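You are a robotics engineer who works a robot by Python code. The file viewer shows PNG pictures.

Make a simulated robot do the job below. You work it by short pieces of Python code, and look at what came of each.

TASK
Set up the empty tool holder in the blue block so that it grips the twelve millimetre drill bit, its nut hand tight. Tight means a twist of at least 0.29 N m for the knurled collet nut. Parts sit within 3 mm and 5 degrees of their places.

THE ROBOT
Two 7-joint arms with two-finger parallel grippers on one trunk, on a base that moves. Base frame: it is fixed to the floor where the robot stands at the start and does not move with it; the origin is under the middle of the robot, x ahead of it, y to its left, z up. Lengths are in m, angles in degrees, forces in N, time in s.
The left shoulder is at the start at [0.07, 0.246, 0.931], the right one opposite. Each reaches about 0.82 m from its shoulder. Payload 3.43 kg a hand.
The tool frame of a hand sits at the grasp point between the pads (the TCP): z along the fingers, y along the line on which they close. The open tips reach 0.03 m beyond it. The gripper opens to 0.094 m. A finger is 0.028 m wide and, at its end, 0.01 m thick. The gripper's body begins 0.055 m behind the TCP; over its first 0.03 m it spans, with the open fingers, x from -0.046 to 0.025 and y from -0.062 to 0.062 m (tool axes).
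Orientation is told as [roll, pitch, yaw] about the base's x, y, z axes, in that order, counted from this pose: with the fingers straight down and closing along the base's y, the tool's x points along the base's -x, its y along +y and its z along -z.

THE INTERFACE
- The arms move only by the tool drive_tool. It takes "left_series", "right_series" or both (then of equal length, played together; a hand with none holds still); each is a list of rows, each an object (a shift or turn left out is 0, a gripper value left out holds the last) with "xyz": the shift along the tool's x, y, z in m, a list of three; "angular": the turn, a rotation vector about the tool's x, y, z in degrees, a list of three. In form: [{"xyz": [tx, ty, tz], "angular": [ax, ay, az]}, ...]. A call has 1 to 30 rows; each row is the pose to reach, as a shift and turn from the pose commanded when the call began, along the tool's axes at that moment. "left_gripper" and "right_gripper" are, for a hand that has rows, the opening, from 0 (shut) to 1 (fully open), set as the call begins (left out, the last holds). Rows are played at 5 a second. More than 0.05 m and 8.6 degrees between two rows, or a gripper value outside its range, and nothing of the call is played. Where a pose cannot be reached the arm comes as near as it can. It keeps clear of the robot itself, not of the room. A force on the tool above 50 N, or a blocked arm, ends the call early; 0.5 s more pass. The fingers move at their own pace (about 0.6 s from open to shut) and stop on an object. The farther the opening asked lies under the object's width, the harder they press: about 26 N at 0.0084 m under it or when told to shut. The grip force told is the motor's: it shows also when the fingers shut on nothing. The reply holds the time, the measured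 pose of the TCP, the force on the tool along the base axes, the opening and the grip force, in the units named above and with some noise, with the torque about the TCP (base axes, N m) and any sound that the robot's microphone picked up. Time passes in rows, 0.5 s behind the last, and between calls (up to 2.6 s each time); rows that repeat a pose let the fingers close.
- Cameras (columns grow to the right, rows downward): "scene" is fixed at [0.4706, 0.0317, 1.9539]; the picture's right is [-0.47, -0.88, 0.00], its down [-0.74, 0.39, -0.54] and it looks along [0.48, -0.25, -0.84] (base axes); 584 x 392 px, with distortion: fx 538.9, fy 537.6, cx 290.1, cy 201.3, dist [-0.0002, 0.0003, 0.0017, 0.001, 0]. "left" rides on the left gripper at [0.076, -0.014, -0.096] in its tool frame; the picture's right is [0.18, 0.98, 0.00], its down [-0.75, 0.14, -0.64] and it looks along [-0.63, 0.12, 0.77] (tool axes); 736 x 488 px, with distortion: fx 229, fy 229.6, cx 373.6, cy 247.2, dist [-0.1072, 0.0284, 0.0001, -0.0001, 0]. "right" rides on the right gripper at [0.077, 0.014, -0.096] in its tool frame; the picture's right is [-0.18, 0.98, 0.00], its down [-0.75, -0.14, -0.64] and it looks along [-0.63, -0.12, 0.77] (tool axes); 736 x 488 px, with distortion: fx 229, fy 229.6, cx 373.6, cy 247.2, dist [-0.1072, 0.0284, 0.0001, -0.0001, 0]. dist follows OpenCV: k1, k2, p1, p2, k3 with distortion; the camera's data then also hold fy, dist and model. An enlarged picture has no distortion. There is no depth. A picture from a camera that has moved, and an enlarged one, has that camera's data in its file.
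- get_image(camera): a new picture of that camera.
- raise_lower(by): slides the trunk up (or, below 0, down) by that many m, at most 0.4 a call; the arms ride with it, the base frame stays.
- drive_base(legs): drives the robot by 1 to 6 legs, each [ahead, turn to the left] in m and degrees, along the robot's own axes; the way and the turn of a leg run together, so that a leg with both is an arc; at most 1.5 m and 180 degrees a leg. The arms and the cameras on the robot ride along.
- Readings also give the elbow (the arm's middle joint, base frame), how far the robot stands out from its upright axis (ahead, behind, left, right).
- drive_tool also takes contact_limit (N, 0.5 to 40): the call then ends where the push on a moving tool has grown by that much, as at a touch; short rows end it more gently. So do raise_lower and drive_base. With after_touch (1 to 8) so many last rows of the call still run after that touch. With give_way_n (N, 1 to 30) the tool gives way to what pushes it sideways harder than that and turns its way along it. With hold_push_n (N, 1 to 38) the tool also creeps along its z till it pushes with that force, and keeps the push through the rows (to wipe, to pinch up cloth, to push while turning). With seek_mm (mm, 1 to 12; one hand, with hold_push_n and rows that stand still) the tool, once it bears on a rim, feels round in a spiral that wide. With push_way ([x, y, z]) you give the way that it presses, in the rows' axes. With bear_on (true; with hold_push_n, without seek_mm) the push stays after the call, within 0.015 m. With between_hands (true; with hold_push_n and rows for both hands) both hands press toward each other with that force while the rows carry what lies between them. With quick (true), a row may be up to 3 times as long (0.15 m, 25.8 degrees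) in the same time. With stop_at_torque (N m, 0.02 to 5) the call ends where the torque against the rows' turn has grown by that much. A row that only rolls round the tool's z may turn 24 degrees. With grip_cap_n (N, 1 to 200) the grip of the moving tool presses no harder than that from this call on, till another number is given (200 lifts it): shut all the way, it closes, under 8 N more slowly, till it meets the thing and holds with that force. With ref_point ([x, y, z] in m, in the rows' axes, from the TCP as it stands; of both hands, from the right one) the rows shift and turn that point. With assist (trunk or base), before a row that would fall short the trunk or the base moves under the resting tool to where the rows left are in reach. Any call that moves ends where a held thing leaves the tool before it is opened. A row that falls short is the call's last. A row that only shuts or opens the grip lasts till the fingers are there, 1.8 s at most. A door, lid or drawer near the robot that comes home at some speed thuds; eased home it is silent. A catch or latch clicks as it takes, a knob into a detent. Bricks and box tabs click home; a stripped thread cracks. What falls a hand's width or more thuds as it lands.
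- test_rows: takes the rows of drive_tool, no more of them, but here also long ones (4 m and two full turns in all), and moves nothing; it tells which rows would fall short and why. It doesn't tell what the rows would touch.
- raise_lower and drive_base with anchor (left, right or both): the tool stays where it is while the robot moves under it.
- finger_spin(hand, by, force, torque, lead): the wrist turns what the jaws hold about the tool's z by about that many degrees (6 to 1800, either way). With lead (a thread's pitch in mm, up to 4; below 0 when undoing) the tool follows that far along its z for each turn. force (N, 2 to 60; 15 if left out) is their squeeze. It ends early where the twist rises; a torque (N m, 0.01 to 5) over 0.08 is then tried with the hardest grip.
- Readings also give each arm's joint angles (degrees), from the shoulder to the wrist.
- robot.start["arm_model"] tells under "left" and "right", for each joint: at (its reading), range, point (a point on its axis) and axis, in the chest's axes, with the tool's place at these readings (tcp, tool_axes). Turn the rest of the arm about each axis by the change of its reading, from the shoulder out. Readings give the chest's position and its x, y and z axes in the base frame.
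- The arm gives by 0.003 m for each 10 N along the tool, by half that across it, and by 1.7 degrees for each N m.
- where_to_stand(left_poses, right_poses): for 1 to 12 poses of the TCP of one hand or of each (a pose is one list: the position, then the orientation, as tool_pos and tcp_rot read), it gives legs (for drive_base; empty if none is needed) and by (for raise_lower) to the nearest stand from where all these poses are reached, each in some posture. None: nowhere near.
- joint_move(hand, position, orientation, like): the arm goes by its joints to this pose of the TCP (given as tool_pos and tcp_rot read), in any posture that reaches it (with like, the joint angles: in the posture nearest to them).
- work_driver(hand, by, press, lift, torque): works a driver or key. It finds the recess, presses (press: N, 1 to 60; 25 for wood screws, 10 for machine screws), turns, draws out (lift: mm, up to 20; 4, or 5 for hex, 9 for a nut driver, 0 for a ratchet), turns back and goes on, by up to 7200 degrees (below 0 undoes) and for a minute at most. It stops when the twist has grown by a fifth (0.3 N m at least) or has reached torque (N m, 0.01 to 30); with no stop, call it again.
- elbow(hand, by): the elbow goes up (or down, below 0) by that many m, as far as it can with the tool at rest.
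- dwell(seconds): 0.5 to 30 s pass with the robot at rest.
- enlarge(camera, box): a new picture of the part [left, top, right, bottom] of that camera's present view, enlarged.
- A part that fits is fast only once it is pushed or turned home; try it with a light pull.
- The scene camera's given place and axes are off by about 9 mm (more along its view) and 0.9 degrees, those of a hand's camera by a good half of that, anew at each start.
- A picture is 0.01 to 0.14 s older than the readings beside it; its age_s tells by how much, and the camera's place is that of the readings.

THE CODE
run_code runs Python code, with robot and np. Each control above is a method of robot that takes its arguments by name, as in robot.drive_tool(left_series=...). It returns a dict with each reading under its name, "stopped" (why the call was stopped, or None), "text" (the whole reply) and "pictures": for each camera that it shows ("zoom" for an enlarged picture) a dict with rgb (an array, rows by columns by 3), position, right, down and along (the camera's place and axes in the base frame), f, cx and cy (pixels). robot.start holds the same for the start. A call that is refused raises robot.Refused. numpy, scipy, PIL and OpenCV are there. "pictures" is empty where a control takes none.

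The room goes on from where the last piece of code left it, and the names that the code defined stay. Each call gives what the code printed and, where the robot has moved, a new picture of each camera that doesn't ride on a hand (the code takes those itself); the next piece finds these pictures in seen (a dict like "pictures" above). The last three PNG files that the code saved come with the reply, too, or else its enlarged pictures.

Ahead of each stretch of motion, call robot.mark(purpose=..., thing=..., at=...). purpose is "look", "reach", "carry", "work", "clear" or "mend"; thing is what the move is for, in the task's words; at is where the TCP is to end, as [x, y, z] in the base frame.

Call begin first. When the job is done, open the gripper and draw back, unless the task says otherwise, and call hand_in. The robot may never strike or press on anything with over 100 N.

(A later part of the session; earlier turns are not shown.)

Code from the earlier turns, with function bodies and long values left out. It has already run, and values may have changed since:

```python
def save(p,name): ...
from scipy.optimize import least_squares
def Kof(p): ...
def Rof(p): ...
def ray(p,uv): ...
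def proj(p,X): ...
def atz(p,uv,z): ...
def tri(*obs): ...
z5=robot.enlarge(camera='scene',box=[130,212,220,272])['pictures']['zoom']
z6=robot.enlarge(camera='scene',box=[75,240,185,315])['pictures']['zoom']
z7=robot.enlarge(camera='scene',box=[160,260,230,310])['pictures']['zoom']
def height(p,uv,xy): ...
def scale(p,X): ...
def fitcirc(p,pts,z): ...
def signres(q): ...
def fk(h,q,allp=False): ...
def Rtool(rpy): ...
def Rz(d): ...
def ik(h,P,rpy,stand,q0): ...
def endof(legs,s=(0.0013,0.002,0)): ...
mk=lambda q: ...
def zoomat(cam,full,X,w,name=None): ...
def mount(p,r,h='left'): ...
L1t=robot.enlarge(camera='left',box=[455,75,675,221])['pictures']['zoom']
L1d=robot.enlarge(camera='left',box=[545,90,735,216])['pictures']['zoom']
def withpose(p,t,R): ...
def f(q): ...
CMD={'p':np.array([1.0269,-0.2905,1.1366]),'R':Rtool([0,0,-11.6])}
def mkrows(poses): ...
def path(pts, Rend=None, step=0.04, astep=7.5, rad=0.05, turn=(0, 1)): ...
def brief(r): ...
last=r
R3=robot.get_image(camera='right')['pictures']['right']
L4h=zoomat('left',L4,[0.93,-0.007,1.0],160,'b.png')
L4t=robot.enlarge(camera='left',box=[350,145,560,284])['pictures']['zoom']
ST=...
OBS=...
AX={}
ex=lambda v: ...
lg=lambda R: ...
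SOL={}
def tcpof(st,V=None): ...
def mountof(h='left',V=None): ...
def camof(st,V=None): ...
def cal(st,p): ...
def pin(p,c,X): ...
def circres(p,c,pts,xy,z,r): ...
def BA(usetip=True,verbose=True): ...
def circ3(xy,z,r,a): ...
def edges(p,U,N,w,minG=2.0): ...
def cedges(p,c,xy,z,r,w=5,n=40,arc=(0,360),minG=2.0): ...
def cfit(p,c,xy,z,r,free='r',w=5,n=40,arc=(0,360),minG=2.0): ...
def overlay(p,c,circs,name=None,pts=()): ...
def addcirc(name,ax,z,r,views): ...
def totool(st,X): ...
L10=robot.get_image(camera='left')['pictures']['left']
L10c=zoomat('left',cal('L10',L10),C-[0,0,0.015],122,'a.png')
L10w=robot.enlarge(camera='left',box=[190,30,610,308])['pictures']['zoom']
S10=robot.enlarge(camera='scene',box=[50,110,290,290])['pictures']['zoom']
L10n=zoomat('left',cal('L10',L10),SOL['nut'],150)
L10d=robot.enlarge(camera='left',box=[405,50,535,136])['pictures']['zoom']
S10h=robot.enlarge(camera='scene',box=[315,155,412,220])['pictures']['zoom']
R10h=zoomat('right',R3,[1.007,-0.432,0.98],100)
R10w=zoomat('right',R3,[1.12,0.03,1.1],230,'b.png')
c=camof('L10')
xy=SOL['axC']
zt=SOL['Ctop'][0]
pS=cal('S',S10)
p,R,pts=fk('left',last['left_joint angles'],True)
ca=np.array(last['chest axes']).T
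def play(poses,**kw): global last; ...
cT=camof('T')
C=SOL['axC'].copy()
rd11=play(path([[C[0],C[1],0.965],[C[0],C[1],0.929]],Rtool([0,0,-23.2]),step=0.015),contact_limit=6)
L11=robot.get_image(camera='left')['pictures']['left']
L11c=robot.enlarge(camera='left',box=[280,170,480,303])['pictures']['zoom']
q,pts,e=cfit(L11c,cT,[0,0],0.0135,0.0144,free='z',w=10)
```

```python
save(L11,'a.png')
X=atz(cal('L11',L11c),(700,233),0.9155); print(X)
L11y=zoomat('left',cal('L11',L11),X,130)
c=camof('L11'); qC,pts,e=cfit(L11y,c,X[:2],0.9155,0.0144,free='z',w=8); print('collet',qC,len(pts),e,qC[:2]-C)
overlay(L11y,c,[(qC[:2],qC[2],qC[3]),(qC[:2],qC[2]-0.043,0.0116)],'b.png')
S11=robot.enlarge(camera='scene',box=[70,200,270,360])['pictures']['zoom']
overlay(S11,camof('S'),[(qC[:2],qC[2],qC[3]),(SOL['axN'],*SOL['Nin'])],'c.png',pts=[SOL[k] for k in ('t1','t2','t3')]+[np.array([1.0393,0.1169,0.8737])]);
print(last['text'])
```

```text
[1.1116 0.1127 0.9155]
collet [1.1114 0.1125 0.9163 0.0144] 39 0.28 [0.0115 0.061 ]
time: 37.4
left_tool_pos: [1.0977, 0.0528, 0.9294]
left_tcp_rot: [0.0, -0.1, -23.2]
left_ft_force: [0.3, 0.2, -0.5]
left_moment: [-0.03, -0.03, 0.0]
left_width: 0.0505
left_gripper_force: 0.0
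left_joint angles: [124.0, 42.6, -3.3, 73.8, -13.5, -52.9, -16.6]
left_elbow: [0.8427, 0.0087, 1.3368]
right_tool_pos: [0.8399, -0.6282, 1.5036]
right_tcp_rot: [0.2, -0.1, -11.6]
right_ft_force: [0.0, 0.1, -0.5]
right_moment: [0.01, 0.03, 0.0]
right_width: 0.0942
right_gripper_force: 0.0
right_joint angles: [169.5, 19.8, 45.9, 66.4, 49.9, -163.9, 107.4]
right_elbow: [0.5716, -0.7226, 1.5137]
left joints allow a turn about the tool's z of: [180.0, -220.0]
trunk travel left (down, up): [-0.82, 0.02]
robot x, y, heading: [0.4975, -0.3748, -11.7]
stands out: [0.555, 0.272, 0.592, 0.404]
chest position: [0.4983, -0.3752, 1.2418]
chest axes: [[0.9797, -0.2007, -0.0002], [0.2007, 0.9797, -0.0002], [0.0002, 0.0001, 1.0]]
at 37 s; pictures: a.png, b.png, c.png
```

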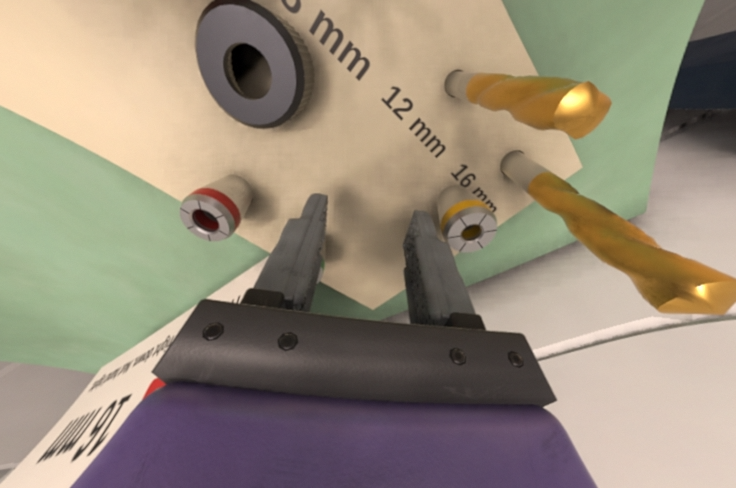

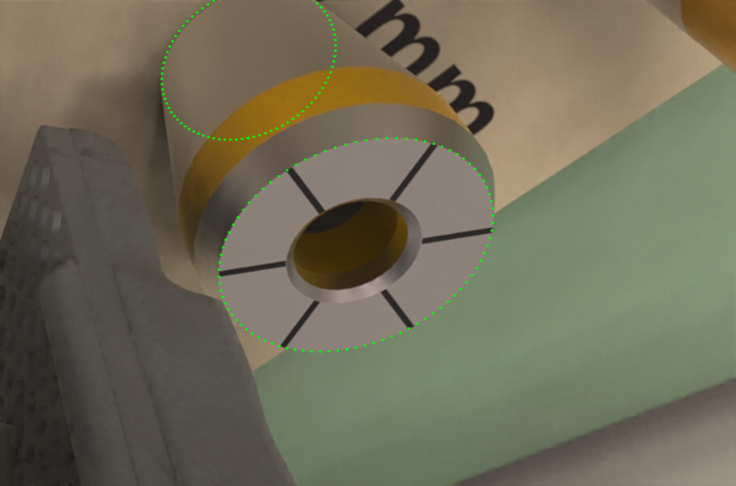

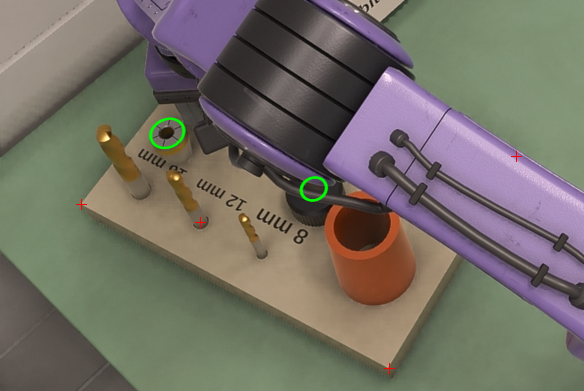

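```python
b16=tri((cal('S',z6),(97,66)),(cal('L10',L10w),(648,306)),(cal('L4',L4t),(634,378)),(cal('L1',L1d),(668,450))); print('bit16 top',b16)
print('bit16 base',tri((cal('S',z6),(179,198)),(cal('L10',L10w),(504,207)),(cal('L1',L1d),(355,335))))
C=qC[:2].copy(); Rc=Rtool([0,0,-58]); print('bit16 in hand',(b16[0]-np.r_[C,0.929])@Rc,'bit12',(np.array([1.039,0.117,0.975])-np.r_[C,0.929])@Rc)
CMD['p']=np.array([1.0983,0.0525,0.9292]); P=CMD['p'].copy()
robot.mark(purpose='mend',thing='yellow 12 mm collet',at=[C[0],C[1],0.929])
ps=path([[P[0],P[1],0.972],[C[0],C[1],0.972],[C[0],C[1],0.954]],Rc,step=0.02,rad=0.02,turn=(0.2,0.9))
print(len(ps),robot.test_rows(left_series=mkrows(ps))['text'])
rd12=play(ps)
L12=robot.get_image(camera='left')['pictures']['left']; ST['L12']=('left',rd12,L12); save(L12,'b.png')
L12c=robot.enlarge(camera='left',box=[280,150,480,283])['pictures']['zoom']
q,pts,e=cfit(L12c,cT,[0,0],0.038,0.0144,free='z',w=10); print(q,len(pts),e)
overlay(L12c,cT,[(q[:2],q[2],q[3])],'a.png');
```

```text
bit16 top (array([1.0912, 0.1526, 0.9882]), [0.0029, 0.0015, 0.0009, 0.0011])
bit16 base (array([1.0925, 0.1539, 0.8759]), [0.0014, 0.0006, 0.0009])
bit16 in hand [ 0.0447  0.0041 -0.0592] bit12 [ 0.0422 -0.059  -0.046 ]
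9 every row is in reach
t 39.6 pos [1.1114, 0.1125, 0.9543] rot [-0.1, -0.1, -58.2] F [-0.4, 0.2, -0.3] M [0.01, 0.0, 0.0] w 0.0505 gf 0.1 q [121.3, 51.4, 5.3, 61.1, -17.3, -66.1, -51.8] stopped None
  > left joints allow a turn about the tool's z of: [130.0, -250.0]
  cmd [1.1114 0.1125 0.954 ]
[0.0003 0.0002 0.0389 0.0144] 32 0.34
at 40 s; pictures: scene, b.png, a.png
```

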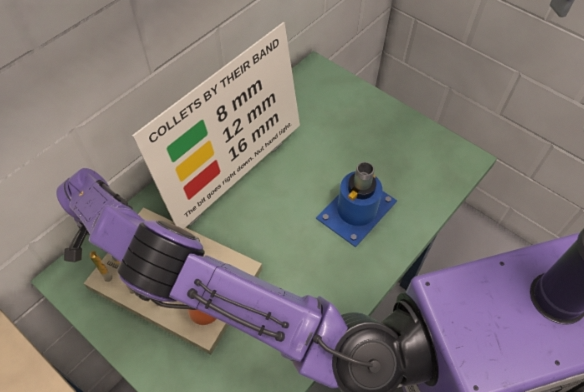

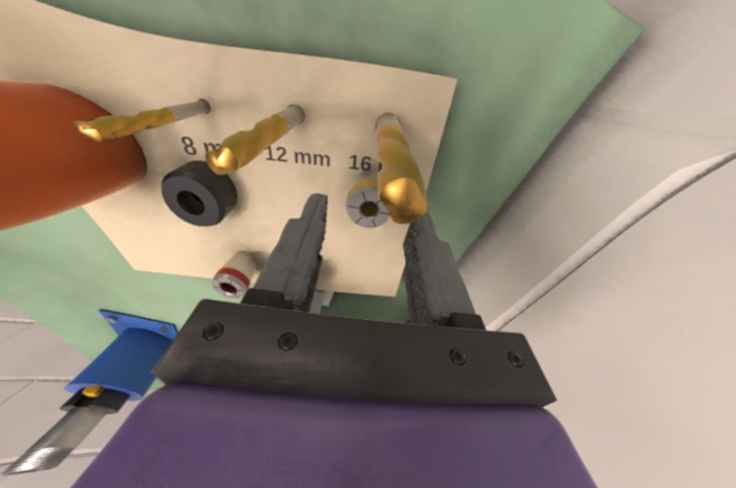

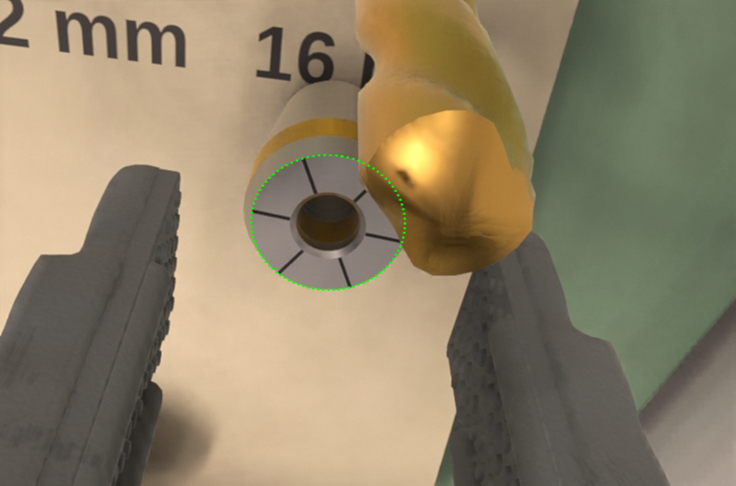

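```python
L12d=robot.enlarge(camera='left',box=[190,92,325,182])['pictures']['zoom']; save(L12d,'c.png')
L12n=zoomat('left',cal('L12',L12),SOL['nut'],130)
L12b=robot.enlarge(camera='left',box=[0,300,270,480])['pictures']['zoom']
robot.mark(purpose='reach',thing='yellow 12 mm collet',at=[C[0],C[1],0.9285])
r=play(path([[C[0],C[1],0.9285]],step=0.012),contact_limit=6)
z=robot.enlarge(camera='left',box=[280,170,480,303])['pictures']['zoom']
overlay(z,cT,[([0.0003,0.0002],0.0134,0.0144)],'a.png')
zoomat('right',R3,[C[0],C[1],0.92],90,'b.png');
```

```text
t 41.1 pos [1.1119, 0.1113, 0.9279] rot [-0.2, -0.1, -58.2] F [-0.2, 0.5, 0.6] M [-0.04, -0.01, 0.02] w 0.0505 gf 0.0 q [115.9, 51.1, 7.4, 59.1, -16.6, -63.5, -53.6] stopped None
  > left joints allow a turn about the tool's z of: [130.0, -260.0]
  cmd [1.1114 0.1125 0.9285]
at 41 s; pictures: scene, c.png, a.png, b.png
```

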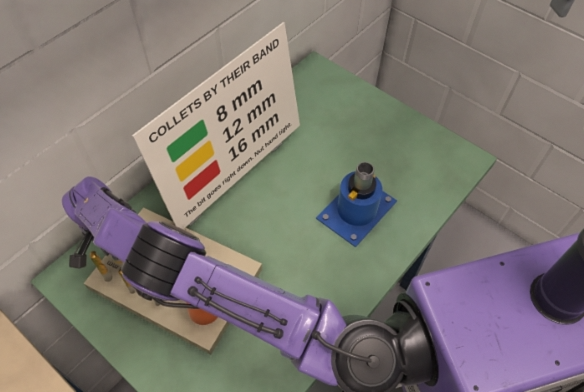

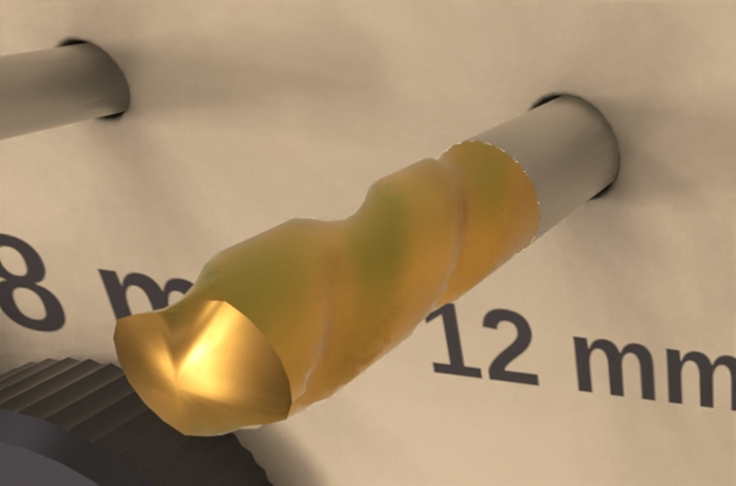

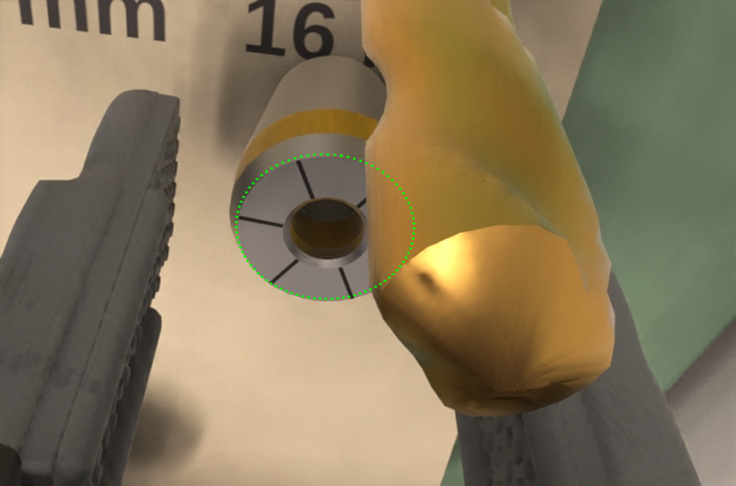

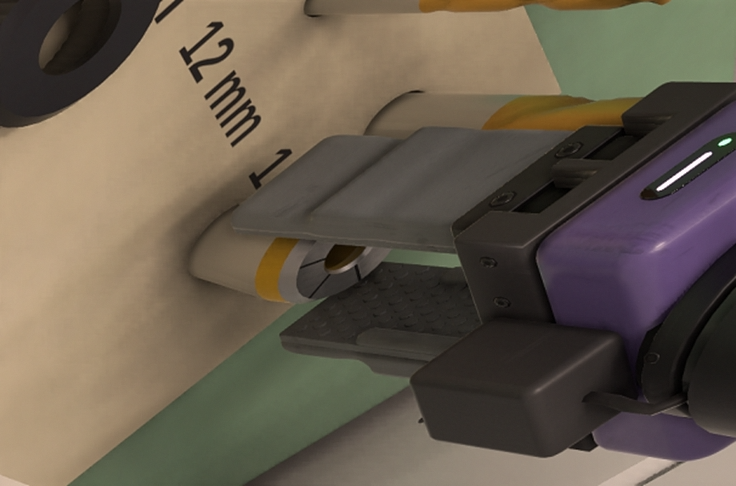

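```python
r=play([(CMD['p'],CMD['R'])]*2,left_gripper=0.0)
H2=SOL['axH2'].copy(); zH=SOL['H2in'][0]
if 0.028<r['left_width']<0.035 and r['left_gripper_force']>15:
    robot.mark(purpose='carry',thing='yellow 12 mm collet',at=[H2[0],H2[1],1.04])
    ps=path([[C[0],C[1],1.02],[1.055,0.0,1.06],[H2[0],H2[1],1.10],[H2[0],H2[1],1.084]],Rtool([0,0,-25]),step=0.04,rad=0.04,turn=(0.2,0.9))
    t=robot.test_rows(left_series=mkrows(ps))['text']; print(len(ps),t)
    if t.startswith('every'):
        rd13=play(ps)
        L13=robot.get_image(camera='left')['pictures']['left']; ST['L13']=('left',rd13,L13)
        L13c=robot.enlarge(camera='left',box=[265,130,485,276])['pictures']['zoom']
        qc,pts,e=cfit(L13c,cT,[0,0],0.013,0.0144,free='z',w=8); print('collet',qc,len(pts),e)
        X=totool('L13',np.r_[H2,zH]); print(X)
        qh,pts,e=cfit(L13c,cT,X[:2],X[2],0.0165,free='',w=6,arc=(-90,90)); print('holder',qh,len(pts),e)
        overlay(L13c,cT,[(qc[:2],qc[2],qc[3]),(qc[:2],qc[2]+0.043,0.0116),(qh[:2],qh[2],qh[3])],'a.png')
        zoomat('right',R3,[1.007,-0.431,1.0],110,'b.png');
```

```text
t 41.8 pos [1.112, 0.1114, 0.9281] rot [-0.2, -0.1, -58.2] F [-0.1, -0.1, 0.9] M [-0.02, 0.04, 0.0] w 0.0324 gf 25.8 q [115.7, 51.0, 7.5, 58.9, -16.4, -63.6, -53.6] stopped None
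  > left_mean force: [-0.24, 0.12, 0.15]
  > left joints allow a turn about the tool's z of: [130.0, -260.0]
  cmd [1.1114 0.1125 0.9285]
22 every row is in reach
t 46.7 pos [1.0064, -0.4331, 1.0834] rot [-0.2, 0.3, -24.8] F [-0.5, -0.1, -2.4] M [0.02, -0.01, 0.01] w 0.0324 gf 25.7 q [143.1, -9.7, 24.2, 89.7, 8.3, -62.5, 33.8] stopped None
  > left joints allow a turn about the tool's z of: [290.0, -30.0]
  cmd [ 1.0057 -0.432   1.084 ]
collet [ 0.0002 -0.0002  0.013   0.0144] 36 0.27
[0.0007 0.0009 0.0698]
holder [0.0012 0.0009 0.0698 0.0165] 40 0.15
at 47 s; pictures: scene, a.png, b.png
```

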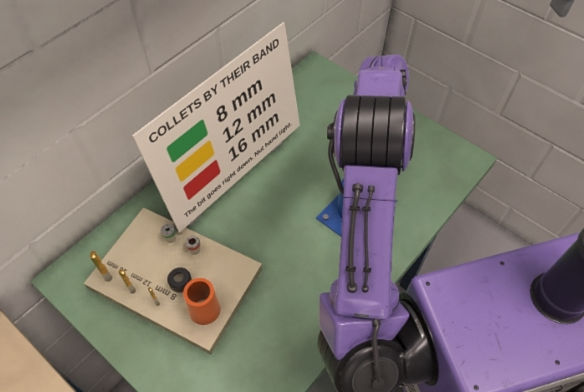

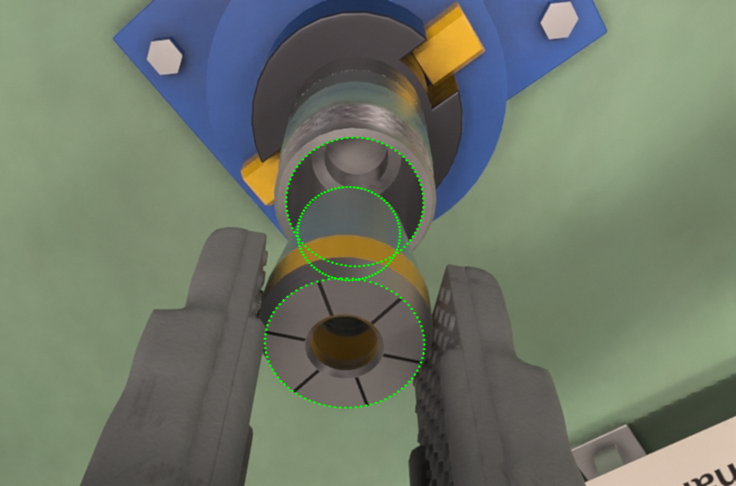

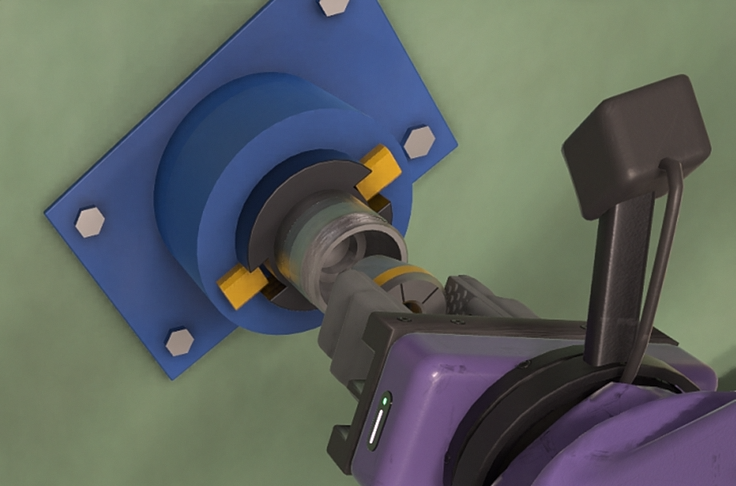

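```python
P=CMD['p']+CMD['R']@np.array([0.001,0.001,0])
zs=[1.079,1.074,1.069,1.064,1.059,1.054,1.05,1.047,1.044,1.042,1.0405,1.039,1.038,1.037,1.036,1.035]
ps=[(np.r_[CMD['p'][:2]+(P-CMD['p'])[:2]*min(1,(i+1)/2),z],CMD['R']) for i,z in enumerate(zs)]
rd14=play(ps,contact_limit=6)
L14c=robot.enlarge(camera='left',box=[265,130,485,276])['pictures']['zoom']
qc,pts,e=cfit(L14c,cT,[0,0],0.013,0.0144,free='z',w=8); print('collet',qc,len(pts),e)
L14b=robot.enlarge(camera='left',box=[240,80,510,259])['pictures']['zoom']
q,pts,e=cfit(L14b,cT,[-0.001,0],rd14['left_tool_pos'][2]-0.9386,0.0479,free='z',w=10,arc=(-90,90)); print('block',q,len(pts),e, 'collet top above holder',q[2]-qc[2]-0.075)
overlay(L14c,cT,[(qc[:2],qc[2],qc[3])],'a.png')
zoomat('right',R3,[1.007,-0.431,1.0],110,'b.png');
```

```text
t 50.1 pos [1.0056, -0.4321, 1.0417] rot [-0.3, 0.0, -24.8] F [0.1, -1.6, 0.1] M [-0.07, 0.05, 0.01] w 0.0324 gf 26.0 q [138.8, -11.1, 22.6, 90.8, 5.8, -55.6, 31.6] stopped stopped in row 14 (left hand): the force on the tool changed by as much as was asked; the commanded pose now lies on the row's line, as far along as the tool got
  > left joints allow a turn about the tool's z of: [280.0, -20.0]
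  > stopped in row 14 (left hand): the force on the tool changed by as much as was asked; the commanded pose now lies on the row's line, as far along as the tool got
  cmd [ 1.0052 -0.4307  1.0417]
collet [ 0.0002 -0.0002  0.013   0.0144] 36 0.27
block [-0.0011 -0.0004  0.1022  0.0479] 33 0.25 collet top above holder 0.014188941225753537
at 50 s; pictures: scene, a.png, b.png
```

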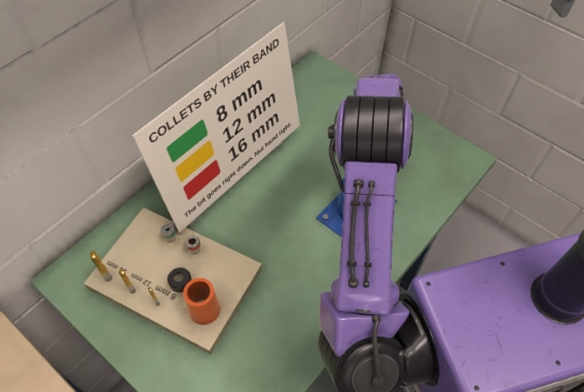

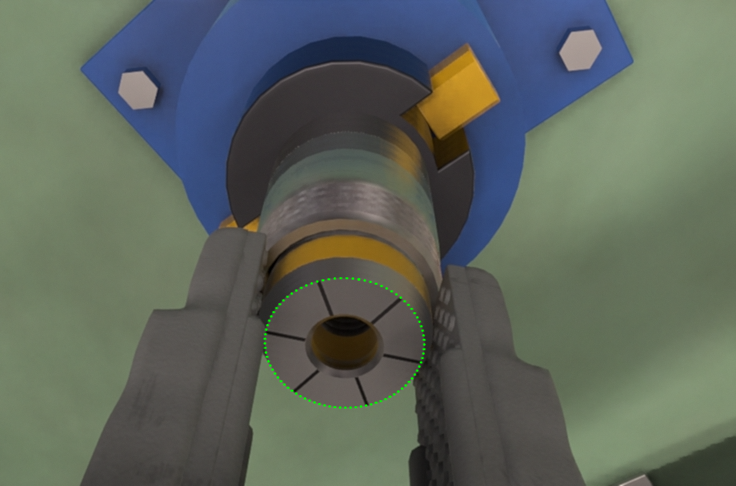

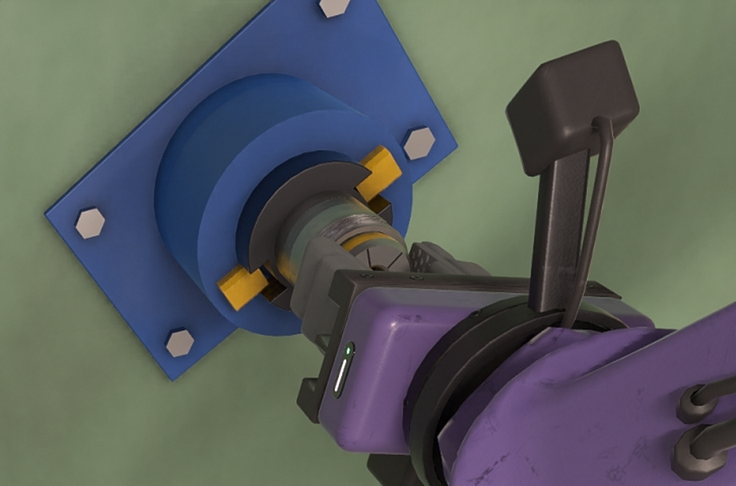

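```python
tipD=tri((cal('L10',L10d),(440,229)),(cal('L12',L12d),(175,381))); print('tip',tipD)
D=tipD[0][:2]
CMD['p']=np.array([1.0053,-0.4311,1.0413]); CMD['R']=Rtool([-0.15,0.05,-24.95]); P=CMD['p'].copy()
robot.mark(purpose='clear',thing='yellow 12 mm collet',at=list(P))
r=play([(P,CMD['R'])],left_gripper=0.45)
robot.mark(purpose='reach',thing='twelve millimetre drill bit',at=[D[0],D[1],0.954])
ps=path([[P[0],P[1],1.085],[D[0],D[1],1.05],[D[0],D[1],1.015]],Rtool([0,0,-25]),step=0.042,rad=0.03)
t=robot.test_rows(left_series=mkrows(ps))['text']; print(len(ps),t)
if t.startswith('every') and r['left_width']>0.04:
    rd15=play(ps)
    L15=robot.get_image(camera='left')['pictures']['left']; ST['L15']=('left',rd15,L15)
    L15d=robot.enlarge(camera='left',box=[275,110,475,243])['pictures']['zoom']; save(L15d,'a.png')
    L15w=robot.enlarge(camera='left',box=[130,50,550,328])['pictures']['zoom']; save(L15w,'b.png')
    S15h=robot.enlarge(camera='scene',box=[315,148,412,213])['pictures']['zoom']; save(S15h,'c.png')
    R15h=zoomat('right',R3,[1.007,-0.432,0.98],100)
```

```text
tip (array([1.0384, 0.1167, 0.9721]), [0.0003, 0.0003])
t 50.9 pos [1.0054, -0.4321, 1.0403] rot [0.1, 0.0, -24.9] F [-0.6, -0.1, -0.4] M [0.02, -0.03, 0.03] w 0.0421 gf 0.1 q [139.0, -11.5, 22.5, 90.8, 5.8, -55.6, 31.8] stopped None
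  > left_mean force: [-0.3, -0.64, 0.07]
  > left joints allow a turn about the tool's z of: [280.0, -20.0]
  cmd [ 1.0053 -0.4311  1.0413]
19 every row is in reach
t 55.2 pos [1.041, 0.1157, 1.0141] rot [0.0, 0.0, -24.9] F [0.3, 0.1, 0.6] M [0.01, 0.0, -0.01] w 0.0421 gf 0.1 q [152.0, 47.5, -21.1, 85.1, -17.7, -60.5, -19.9] stopped None
  > left joints allow a turn about the tool's z of: [180.0, -240.0]
  cmd [1.0384 0.1167 1.015 ]
at 55 s; pictures: scene, a.png, b.png, c.png
```

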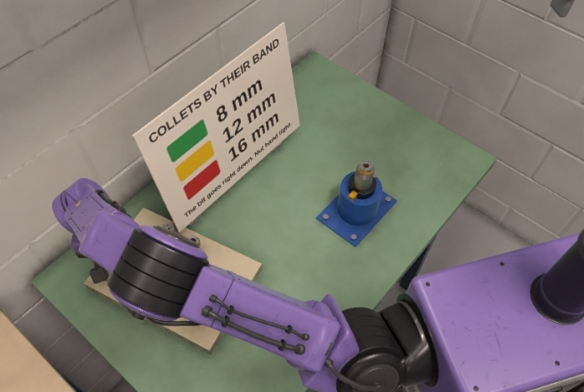

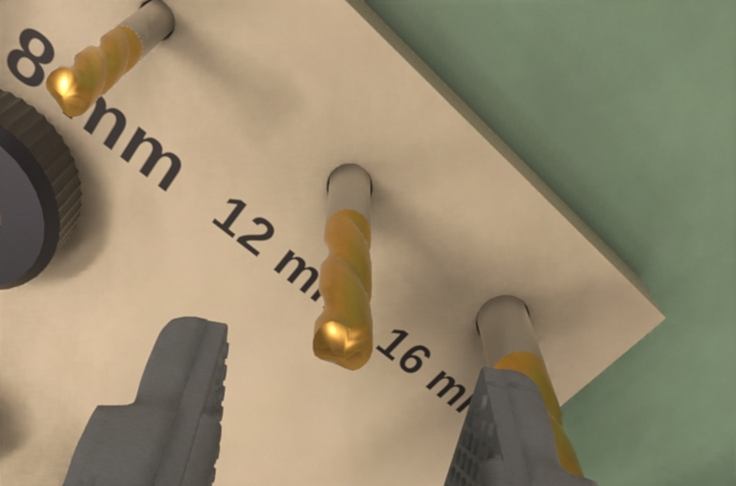

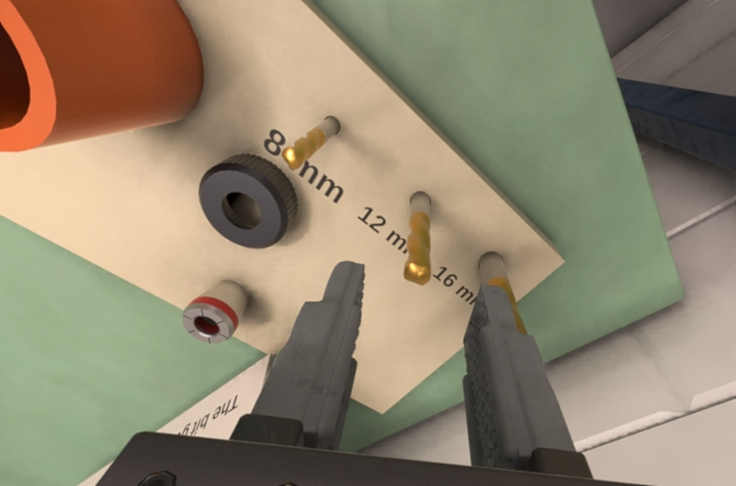

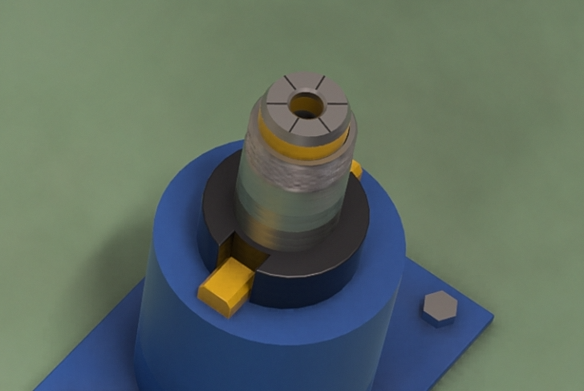

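```python
X=atz(cal('S',S15h),(307,104),1.026)
for zz in (1.024,1.026,1.028):
    a,pa,e=cfit(S15h,camof('S'),atz(cal('S',S15h),(307,104),zz)[:2],zz,0.0144,w=3); b,pb,e2=cfit(R15h,camof('R3'),a[:2],zz,0.0144,w=5); print(zz,a,len(pa),e,b,len(pb),e2)
OBS['t3'].append(('L15',L15d,(664,318))); OBS['colR'].append(('L15',L15w,(207,326)))
L15n=zoomat('left',cal('L15',L15),SOL['nut'],125)
AX['N']=SOL['axN']; addcirc('Nin','N',*SOL['Nin'],[('L15',L15n,None),('L12',L12n,None)])
OBS['tipD']=[('L10',L10d,(440,229)),('L12',L12d,(175,381)),('L15',L15d,(342,347))]
AX['D']=[1.0393,0.1169]
for s,p in [('L15',L15d),('L10',L10d),('L12',L12d)]:
    q,pts,e=cfit(p,camof(s),AX['D'],0.872,0.0065,w=5); print(s,q,len(pts),e)
BA(False,False); cT=camof('T')
print('tip',SOL['tipD'],totool('L15',SOL['tipD']),atz(cal('L15',L15d),(350,186),0.872))
```

```text
1.024 [ 1.0067 -0.4326  1.024   0.0145] 39 0.16 [ 1.0066 -0.4312  1.024   0.0145] 40 0.16
1.026 [ 1.0056 -0.4316  1.026   0.0144] 39 0.16 [ 1.0057 -0.4317  1.026   0.0144] 40 0.14
1.028 [ 1.0044 -0.4305  1.028   0.0144] 39 0.16 [ 1.0049 -0.4323  1.028   0.0144] 40 0.15
Nin L15 [1.0107 0.0169 0.8987 0.0108] 22 0.24
Nin L12 [1.0098 0.0176 0.8987 0.0108] 24 0.18
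L15 [1.0391 0.1153 0.872  0.0067] 28 0.37
L10 [1.0393 0.1162 0.872  0.0065] 20 0.42
L12 [1.0385 0.1163 0.872  0.0066] 23 0.36
Hin [ 0.9281 -0.0045] [1.0412 0.0164] [('S', 0.3), ('L4', 0.3), ('L5', 0.2)]
Bin [ 1.0066 -0.4326] [0.9388 0.0236] [('S', 0.2), ('L1', 0.2), ('R2', 0.3), ('R3', 0.3), ('L4', 0.2), ('L7', 0.4)]
Bout [ 1.0066 -0.4326] [0.9387 0.0479] [('S', 0.2), ('L1', 0.4), ('R2', 0.2), ('R3', 0.4), ('L4', 0.2), ('L0', 0.2), ('L7', 0.4)]
Ctop [1.0995 0.0513] [0.9159 0.0144] [('L10', 0.3), ('S', 0.5)]
Nin [1.0105 0.0173] [0.899  0.0109] [('L10', 0.2), ('S', 0.5), ('L4', 0.4), ('L1', 0.3), ('L15', 0.3), ('L12', 0.3)]
H2in [ 1.0057 -0.432 ] [1.0137 0.0164] [('S', 0.1), ('R3', 0.1)]
tip [0.0136 0.0473 0.0252] [-0.1  0.6  0.  -0.3 -0.8 -0.9  0.7  0.8]
cost 67.01757495900038 951 213
S [ 0.0004  0.0078 -0.0004] [-0.378   0.0414  0.1025] sd [0.0019 0.0017 0.0036]
mleft [0.0011 0.0035 0.0025] [0.1455 0.292  0.1001] sd [0.0007 0.0002 0.0034]
mright [ 0.0032  0.0043 -0.0029] [0.2725 0.0784 0.1869] sd [0.0017 0.0019 0.0035]
mount [ 0.0771 -0.0108 -0.094 ]
L0 [0.501  0.1887 1.1374] [ 0.0001 -0.0001 -0.    ] [ 0.03 -0.01  0.03]
L1 [ 1.0267 -0.2907  1.1367] [ 0.0004 -0.0006  0.0002] [-0.    0.03  0.04]
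L2 [ 1.0273 -0.2907  1.1359] [-0.0002  0.0001 -0.0003] [-0.04  0.04 -0.05]
L3 [ 1.0267 -0.2903  1.1368] [0.0001 0.0002 0.0002] [-0.03  0.07 -0.04]
L4 [ 0.9311 -0.0066  1.0953] [-0.0005 -0.001  -0.0003] [-0.01  0.03  0.03]
R1 [ 0.8399 -0.6282  1.1931] [-0.0001  0.0003  0.0001] [-0.02 -0.03 -0.04]
R2 [ 0.8393 -0.6281  1.393 ] [-0.0003 -0.0001  0.    ] [-0.02  0.06  0.03]
R3 [ 0.8385 -0.6279  1.5033] [ 0.0005 -0.0002 -0.0001] [ 0.04 -0.02  0.01]
L5 [ 0.9267 -0.0055  1.0262] [ 0.      0.0005 -0.    ] [-0.01 -0.04 -0.04]
L6 [ 0.9271 -0.0046  1.0257] [-0.0003  0.0001  0.0002] [ 0.01 -0.01  0.03]
L7 [ 1.0074 -0.4317  1.1084] [ 0.0002  0.0001 -0.    ] [ 0.01 -0.04  0.01]
L8 [ 1.0055 -0.4332  1.0107] [-0.     -0.0002 -0.    ] [0.06 0.01 0.02]
L10 [1.0979 0.0529 0.9852] [-0.0004 -0.0002 -0.0006] [-0.   -0.04 -0.05]
L11 [1.0978 0.053  0.9294] [ 0.0001  0.0002 -0.    ] [-0.01 -0.02  0.02]
L12 [1.112  0.1124 0.9544] [ 0.0006 -0.0001  0.0001] [-0.04 -0.    0.05]
L13 [ 1.0066 -0.4332  1.0832] [ 0.0002 -0.0001 -0.0002] [-0.01 -0.02 -0.03]
L15 [1.0408 0.1165 1.0151] [-0.0002  0.0008  0.001 ] [ 0.02  0.03 -0.06]
tip [1.0385 0.1163 0.9719] [ 0.002  -0.0011  0.0432] [1.0391 0.1164 0.872 ]
at 55 s; pictures: 144_zoom.png
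```

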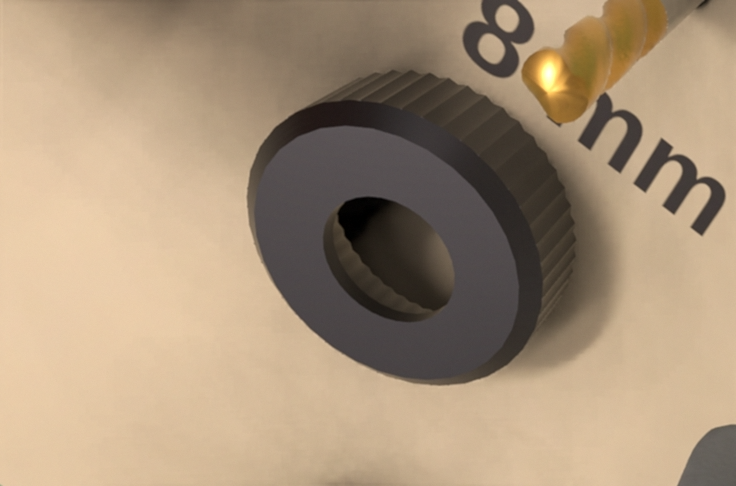

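```python
CT=np.array([1.00565,-0.43165,1.026])
CMD['p']=np.array([1.0397,0.1165,1.0148]); D=np.array([1.0387,0.1163])
rd16=play(path([[D[0],D[1],0.997],[D[0],D[1],0.954]],step=0.018),left_gripper=0.3)
L16=robot.get_image(camera='left')['pictures']['left']; ST['L16']=('left',rd16,L16)
L16d=robot.enlarge(camera='left',box=[250,150,490,309])['pictures']['zoom']
L16n=zoomat('left',cal('L16',L16),SOL['nut'],140)
X=totool('L16',np.r_[SOL['axN'],SOL['Nin'][0]]); q,pts,e=cfit(L16n,cT,X[:2],X[2],0.0109,free='',w=10); print(X,q,len(pts),e)
dd=q[:3]-X; print('bit tip in tool',totool('L16',SOL['tipD'])+dd)
overlay(L16d,cT,[([0,0],0.082,0.0065),([0,0],-0.014,0.006)],'a.png',pts=[totool('L16',SOL['tipD'])+dd]);
```

```text
t 56.8 pos [1.0372, 0.1164, 0.953] rot [0.0, 0.0, -24.9] F [0.1, 0.4, -0.4] M [-0.01, -0.01, 0.01] w 0.0283 gf 0.1 q [142.1, 50.6, -17.0, 83.4, -20.7, -52.8, -22.1] stopped None
  > left joints allow a turn about the tool's z of: [170.0, -240.0]
  cmd [1.0387 0.1163 0.954 ]
[-0.0175 -0.1011  0.054 ] [-0.0161 -0.1009  0.054   0.0109] 38 0.2
bit tip in tool [ 0.0002  0.0007 -0.0189]
at 57 s; pictures: scene, a.png
```

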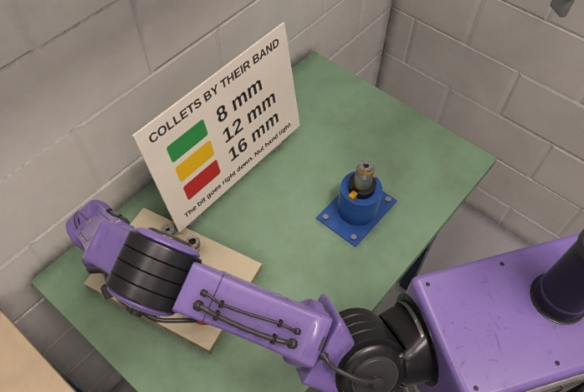

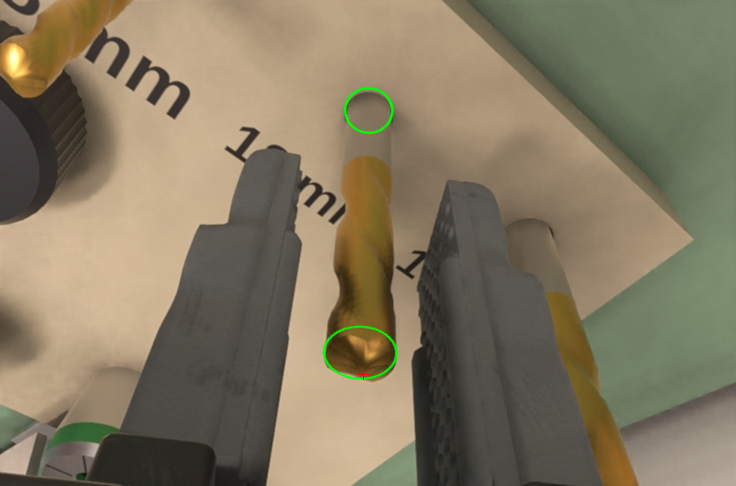

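```python
P=CMD['p']+CMD['R']@np.array([-0.0003,0.0004,0])
r=play([(P,CMD['R'])]*2,left_gripper=0.0)
if 0.008<r['left_width']<0.0135:
    robot.mark(purpose='carry',thing='twelve millimetre drill bit',at=[CT[0],CT[1],1.075])
    pre=[(P+[0,0,d],CMD['R']) for d in (0.005,0.014,0.026)]
    keep=dict(CMD); CMD['p']=pre[-1][0]
    ps=pre+path([[P[0],P[1],1.085],[CT[0],CT[1],1.165],[CT[0],CT[1],1.148]],step=0.04,rad=0.06); CMD.update(keep)
    t=robot.test_rows(left_series=mkrows(ps))['text']; print(len(ps),t)
    if t.startswith('every'):
        rd17=play(ps)
        L17=robot.get_image(camera='left')['pictures']['left']; ST['L17']=('left',rd17,L17)
        L17d=robot.enlarge(camera='left',box=[250,150,490,309])['pictures']['zoom']; save(L17d,'a.png')
        L17c=zoomat('left',cal('L17',L17),CT,120,'b.png')
        R17=zoomat('right',R3,[1.007,-0.431,1.03],100,'c.png');
```

```text
t 57.6 pos [1.0374, 0.1166, 0.953] rot [0.0, 0.0, -24.9] F [0.5, 0.6, 0.1] M [0.01, 0.02, 0.0] w 0.0114 gf 25.3 q [142.0, 50.7, -17.0, 83.3, -20.6, -52.8, -22.1] stopped None
  > left joints allow a turn about the tool's z of: [170.0, -240.0]
  cmd [1.0391 0.1165 0.954 ]
25 every row is in reach
t 63.2 pos [1.0052, -0.4333, 1.1461] rot [0.0, 0.0, -24.9] F [-0.2, -0.6, -0.9] M [-0.01, 0.01, -0.02] w 0.0114 gf 26.4 q [150.3, -10.0, 23.6, 88.0, 15.9, -71.8, 33.8] stopped None
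  > left joints allow a turn about the tool's z of: [290.0, -30.0]
  cmd [ 1.0056 -0.4316  1.148 ]
at 63 s; pictures: scene, a.png, b.png, c.png
```

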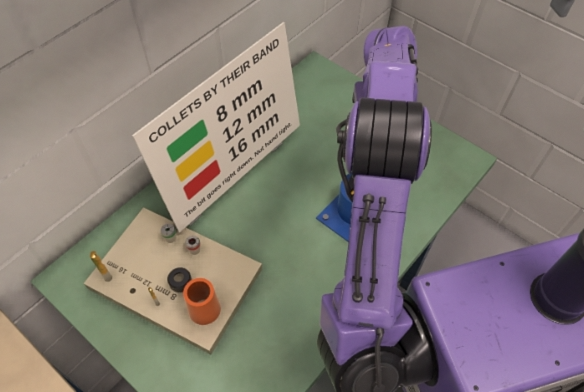

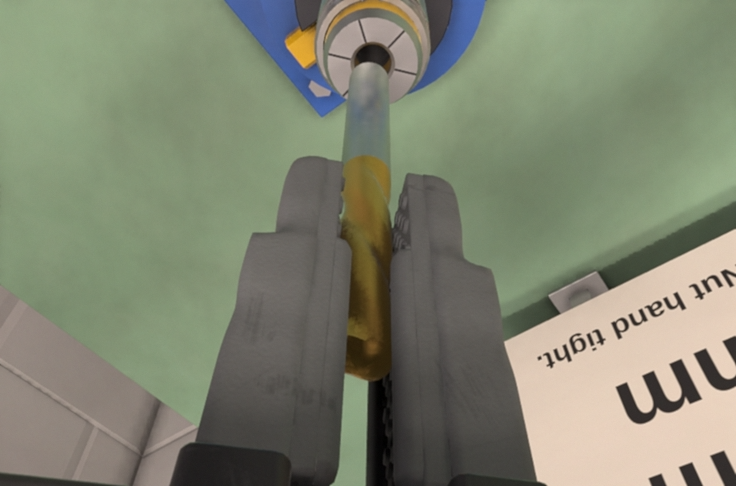

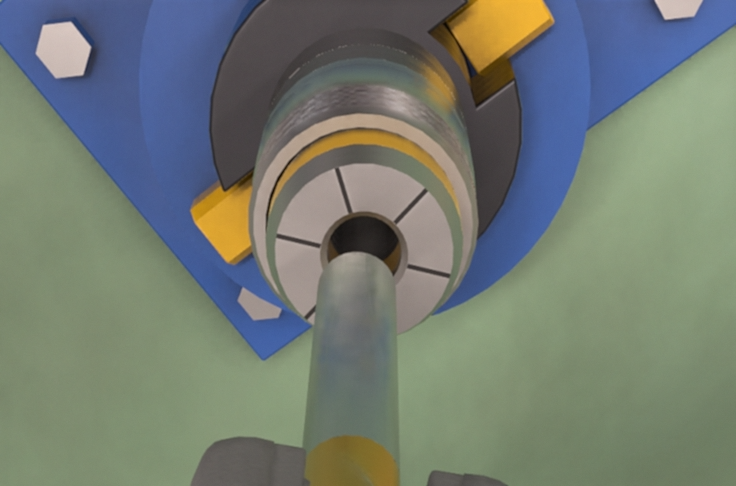

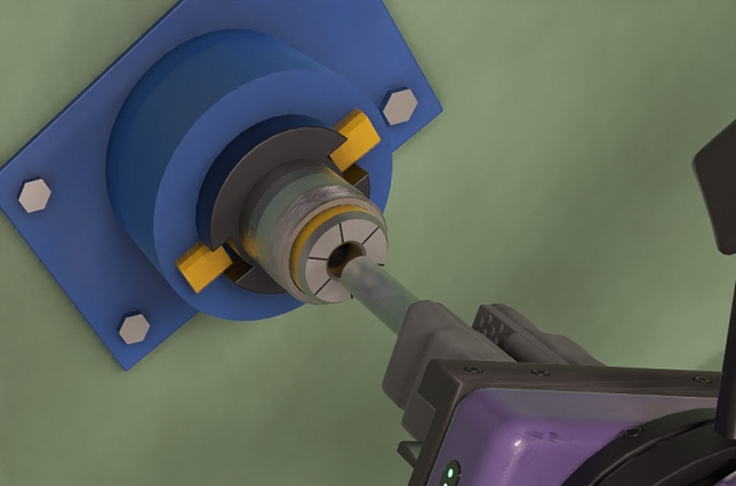

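```python
def refcam(st,p,X,r,arc=(0,360),w=8):
    c=camof(st); q,pts,e=cfit(p,c,X[:2],X[2],r,free='z',w=w,n=60,arc=arc); print('ref',st,q[:3]-X,len(pts),e); return (c[0]-(q[:3]-X),c[1])
def shankfit(views,z0,z1,xy,r=0.006,w=6):
    q=np.r_[xy,0,0,r]
    def sil(q,p,c,zs,sg):
        A=np.c_[q[0]+q[2]*(zs-z0),q[1]+q[3]*(zs-z0),zs]; d=c[0][:2]-A[:,:2]; L=np.linalg.norm(d,axis=1); a=np.arctan2(d[:,1],d[:,0])+sg*np.arccos(q[4]/L)
        return pin(p,c,A+np.c_[np.cos(a),np.sin(a),0*a]*q[4])
    for ww in (w,3,2):
        E=[]
        for p,c in views:
            for sg in (1,-1):
                U=sil(q,p,c,np.linspace(z0,z1,30),sg); t=U[-1]-U[0]; t/=np.linalg.norm(t); E.append((p,c,sg,edges(p,U,np.tile([t[1],-t[0]],(len(U),1)),ww,1.0)))
        def f(q):
            o=[]
            for p,c,sg,pts in E:
                U=sil(q,p,c,np.array([z0,z1]),sg); t=U[1]-U[0]; t/=np.linalg.norm(t); o.append((pts-U[0])@[t[1],-t[0]])
            return np.concatenate(o)
        s=least_squares(f,q,loss='cauchy',f_scale=0.5,x_scale=[1e-3,1e-3,1e-2,1e-2,1e-3]); q=s.x
    print('shank',q,[len(e[3]) for e in E],np.median(np.abs(s.fun))); return q
cL=refcam('L17',L17c,CT,0.0144,arc=(20,290)); cR=camof('R3')
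qq,pts,e=cfit(R17,cR,CT[:2],CT[2],0.0144,free='',w=3,arc=(100,330)); print(qq,len(pts),e)
E=tri((withpose(L17c,*cL),(356,289)),(withpose(R17,*cR),(357,273))); print('end',E)
q=shankfit([(L17c,cL),(R17,cR)],E[0][2]+0.002,E[0][2]+0.04,E[0][:2])
overlay(L17c,cL,[(CT[:2],CT[2],0.0144),(q[:2],E[0][2],0.006)],'a.png'); overlay(R17,cR,[(CT[:2],CT[2],0.0144),(q[:2],E[0][2],0.006)],'b.png')
print('offset',CT[:2]-q[:2],'tcp',tcpof('L17')[0]+cL[0]-camof('L17')[0])
```

```text
ref L17 [ 0.0004 -0.001   0.0013] 57 0.17
[ 1.0057 -0.4315  1.026   0.0144] 40 0.16
end (array([ 1.0049, -0.4325,  1.0415]), [0.0001, 0.0001])
shank [ 1.005  -0.4325  0.     -0.      0.006 ] [26, 30, 28, 27] 0.006084291989174039
offset [0.0007 0.0008] tcp [ 1.0048 -0.4323  1.1448]
at 63 s; pictures: a.png, b.png
```

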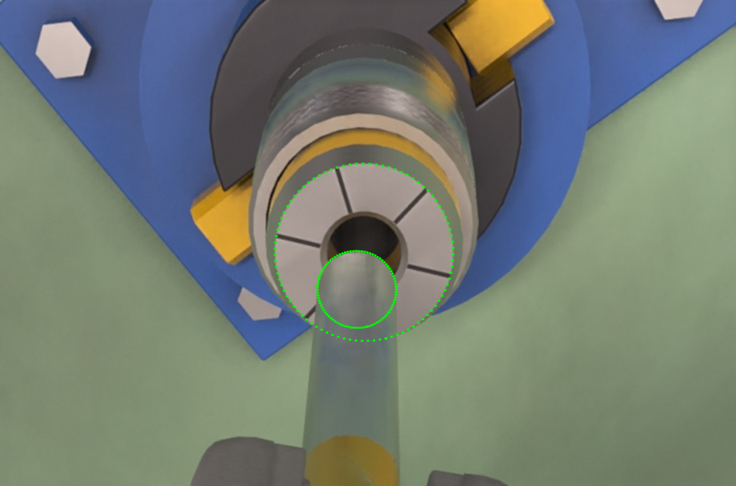

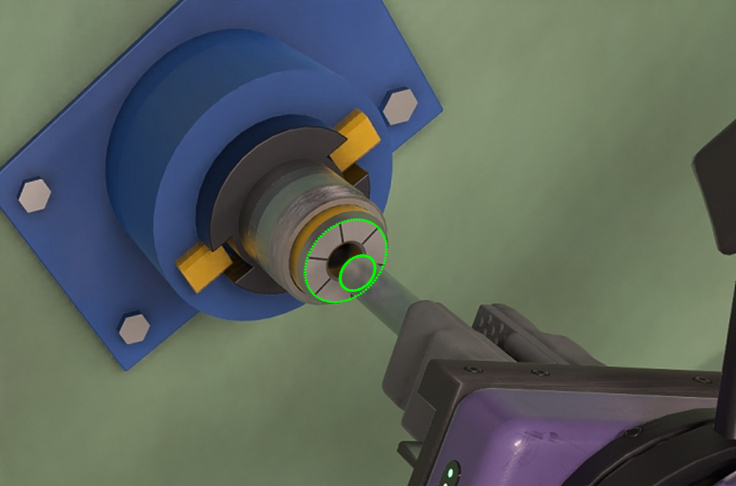

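```python
P=CMD['p']+[0.0007,0.0008,-0.0125]
rd18=play(path([P],step=0.006))
L18=robot.get_image(camera='left')['pictures']['left']; ST['L18']=('left',rd18,L18)
L18c=zoomat('left',cal('L18',L18),CT,120); R18=zoomat('right',R3,[1.007,-0.431,1.03],100)
cL=refcam('L18',L18c,CT,0.0144,arc=(20,290))
q=shankfit([(L18c,cL),(R18,cR)],1.036,1.07,CT[:2],w=5); print('offset',CT[:2]-q[:2],'tcp',tcpof('L18')[0]+cL[0]-camof('L18')[0])
save(L18c,'a.png'); save(R18,'b.png')
```

```text
t 64.3 pos [1.0066, -0.432, 1.1348] rot [0.0, 0.0, -24.9] F [0.4, -0.3, -0.8] M [0.0, -0.03, 0.0] w 0.0114 gf 26.3 q [149.2, -10.3, 23.3, 88.5, 15.2, -69.9, 33.1] stopped None
  > left joints allow a turn about the tool's z of: [290.0, -30.0]
  cmd [ 1.0063 -0.4308  1.1355]
ref L18 [ 0.0006 -0.0003  0.0014] 57 0.21
shank [ 1.0062 -0.4318 -0.0039  0.0003  0.006 ] [28, 30, 26, 24] 0.062021937147478085
offset [-0.0005  0.0002] tcp [ 1.006  -0.4317  1.1334]
at 64 s; pictures: scene, a.png, b.png
```

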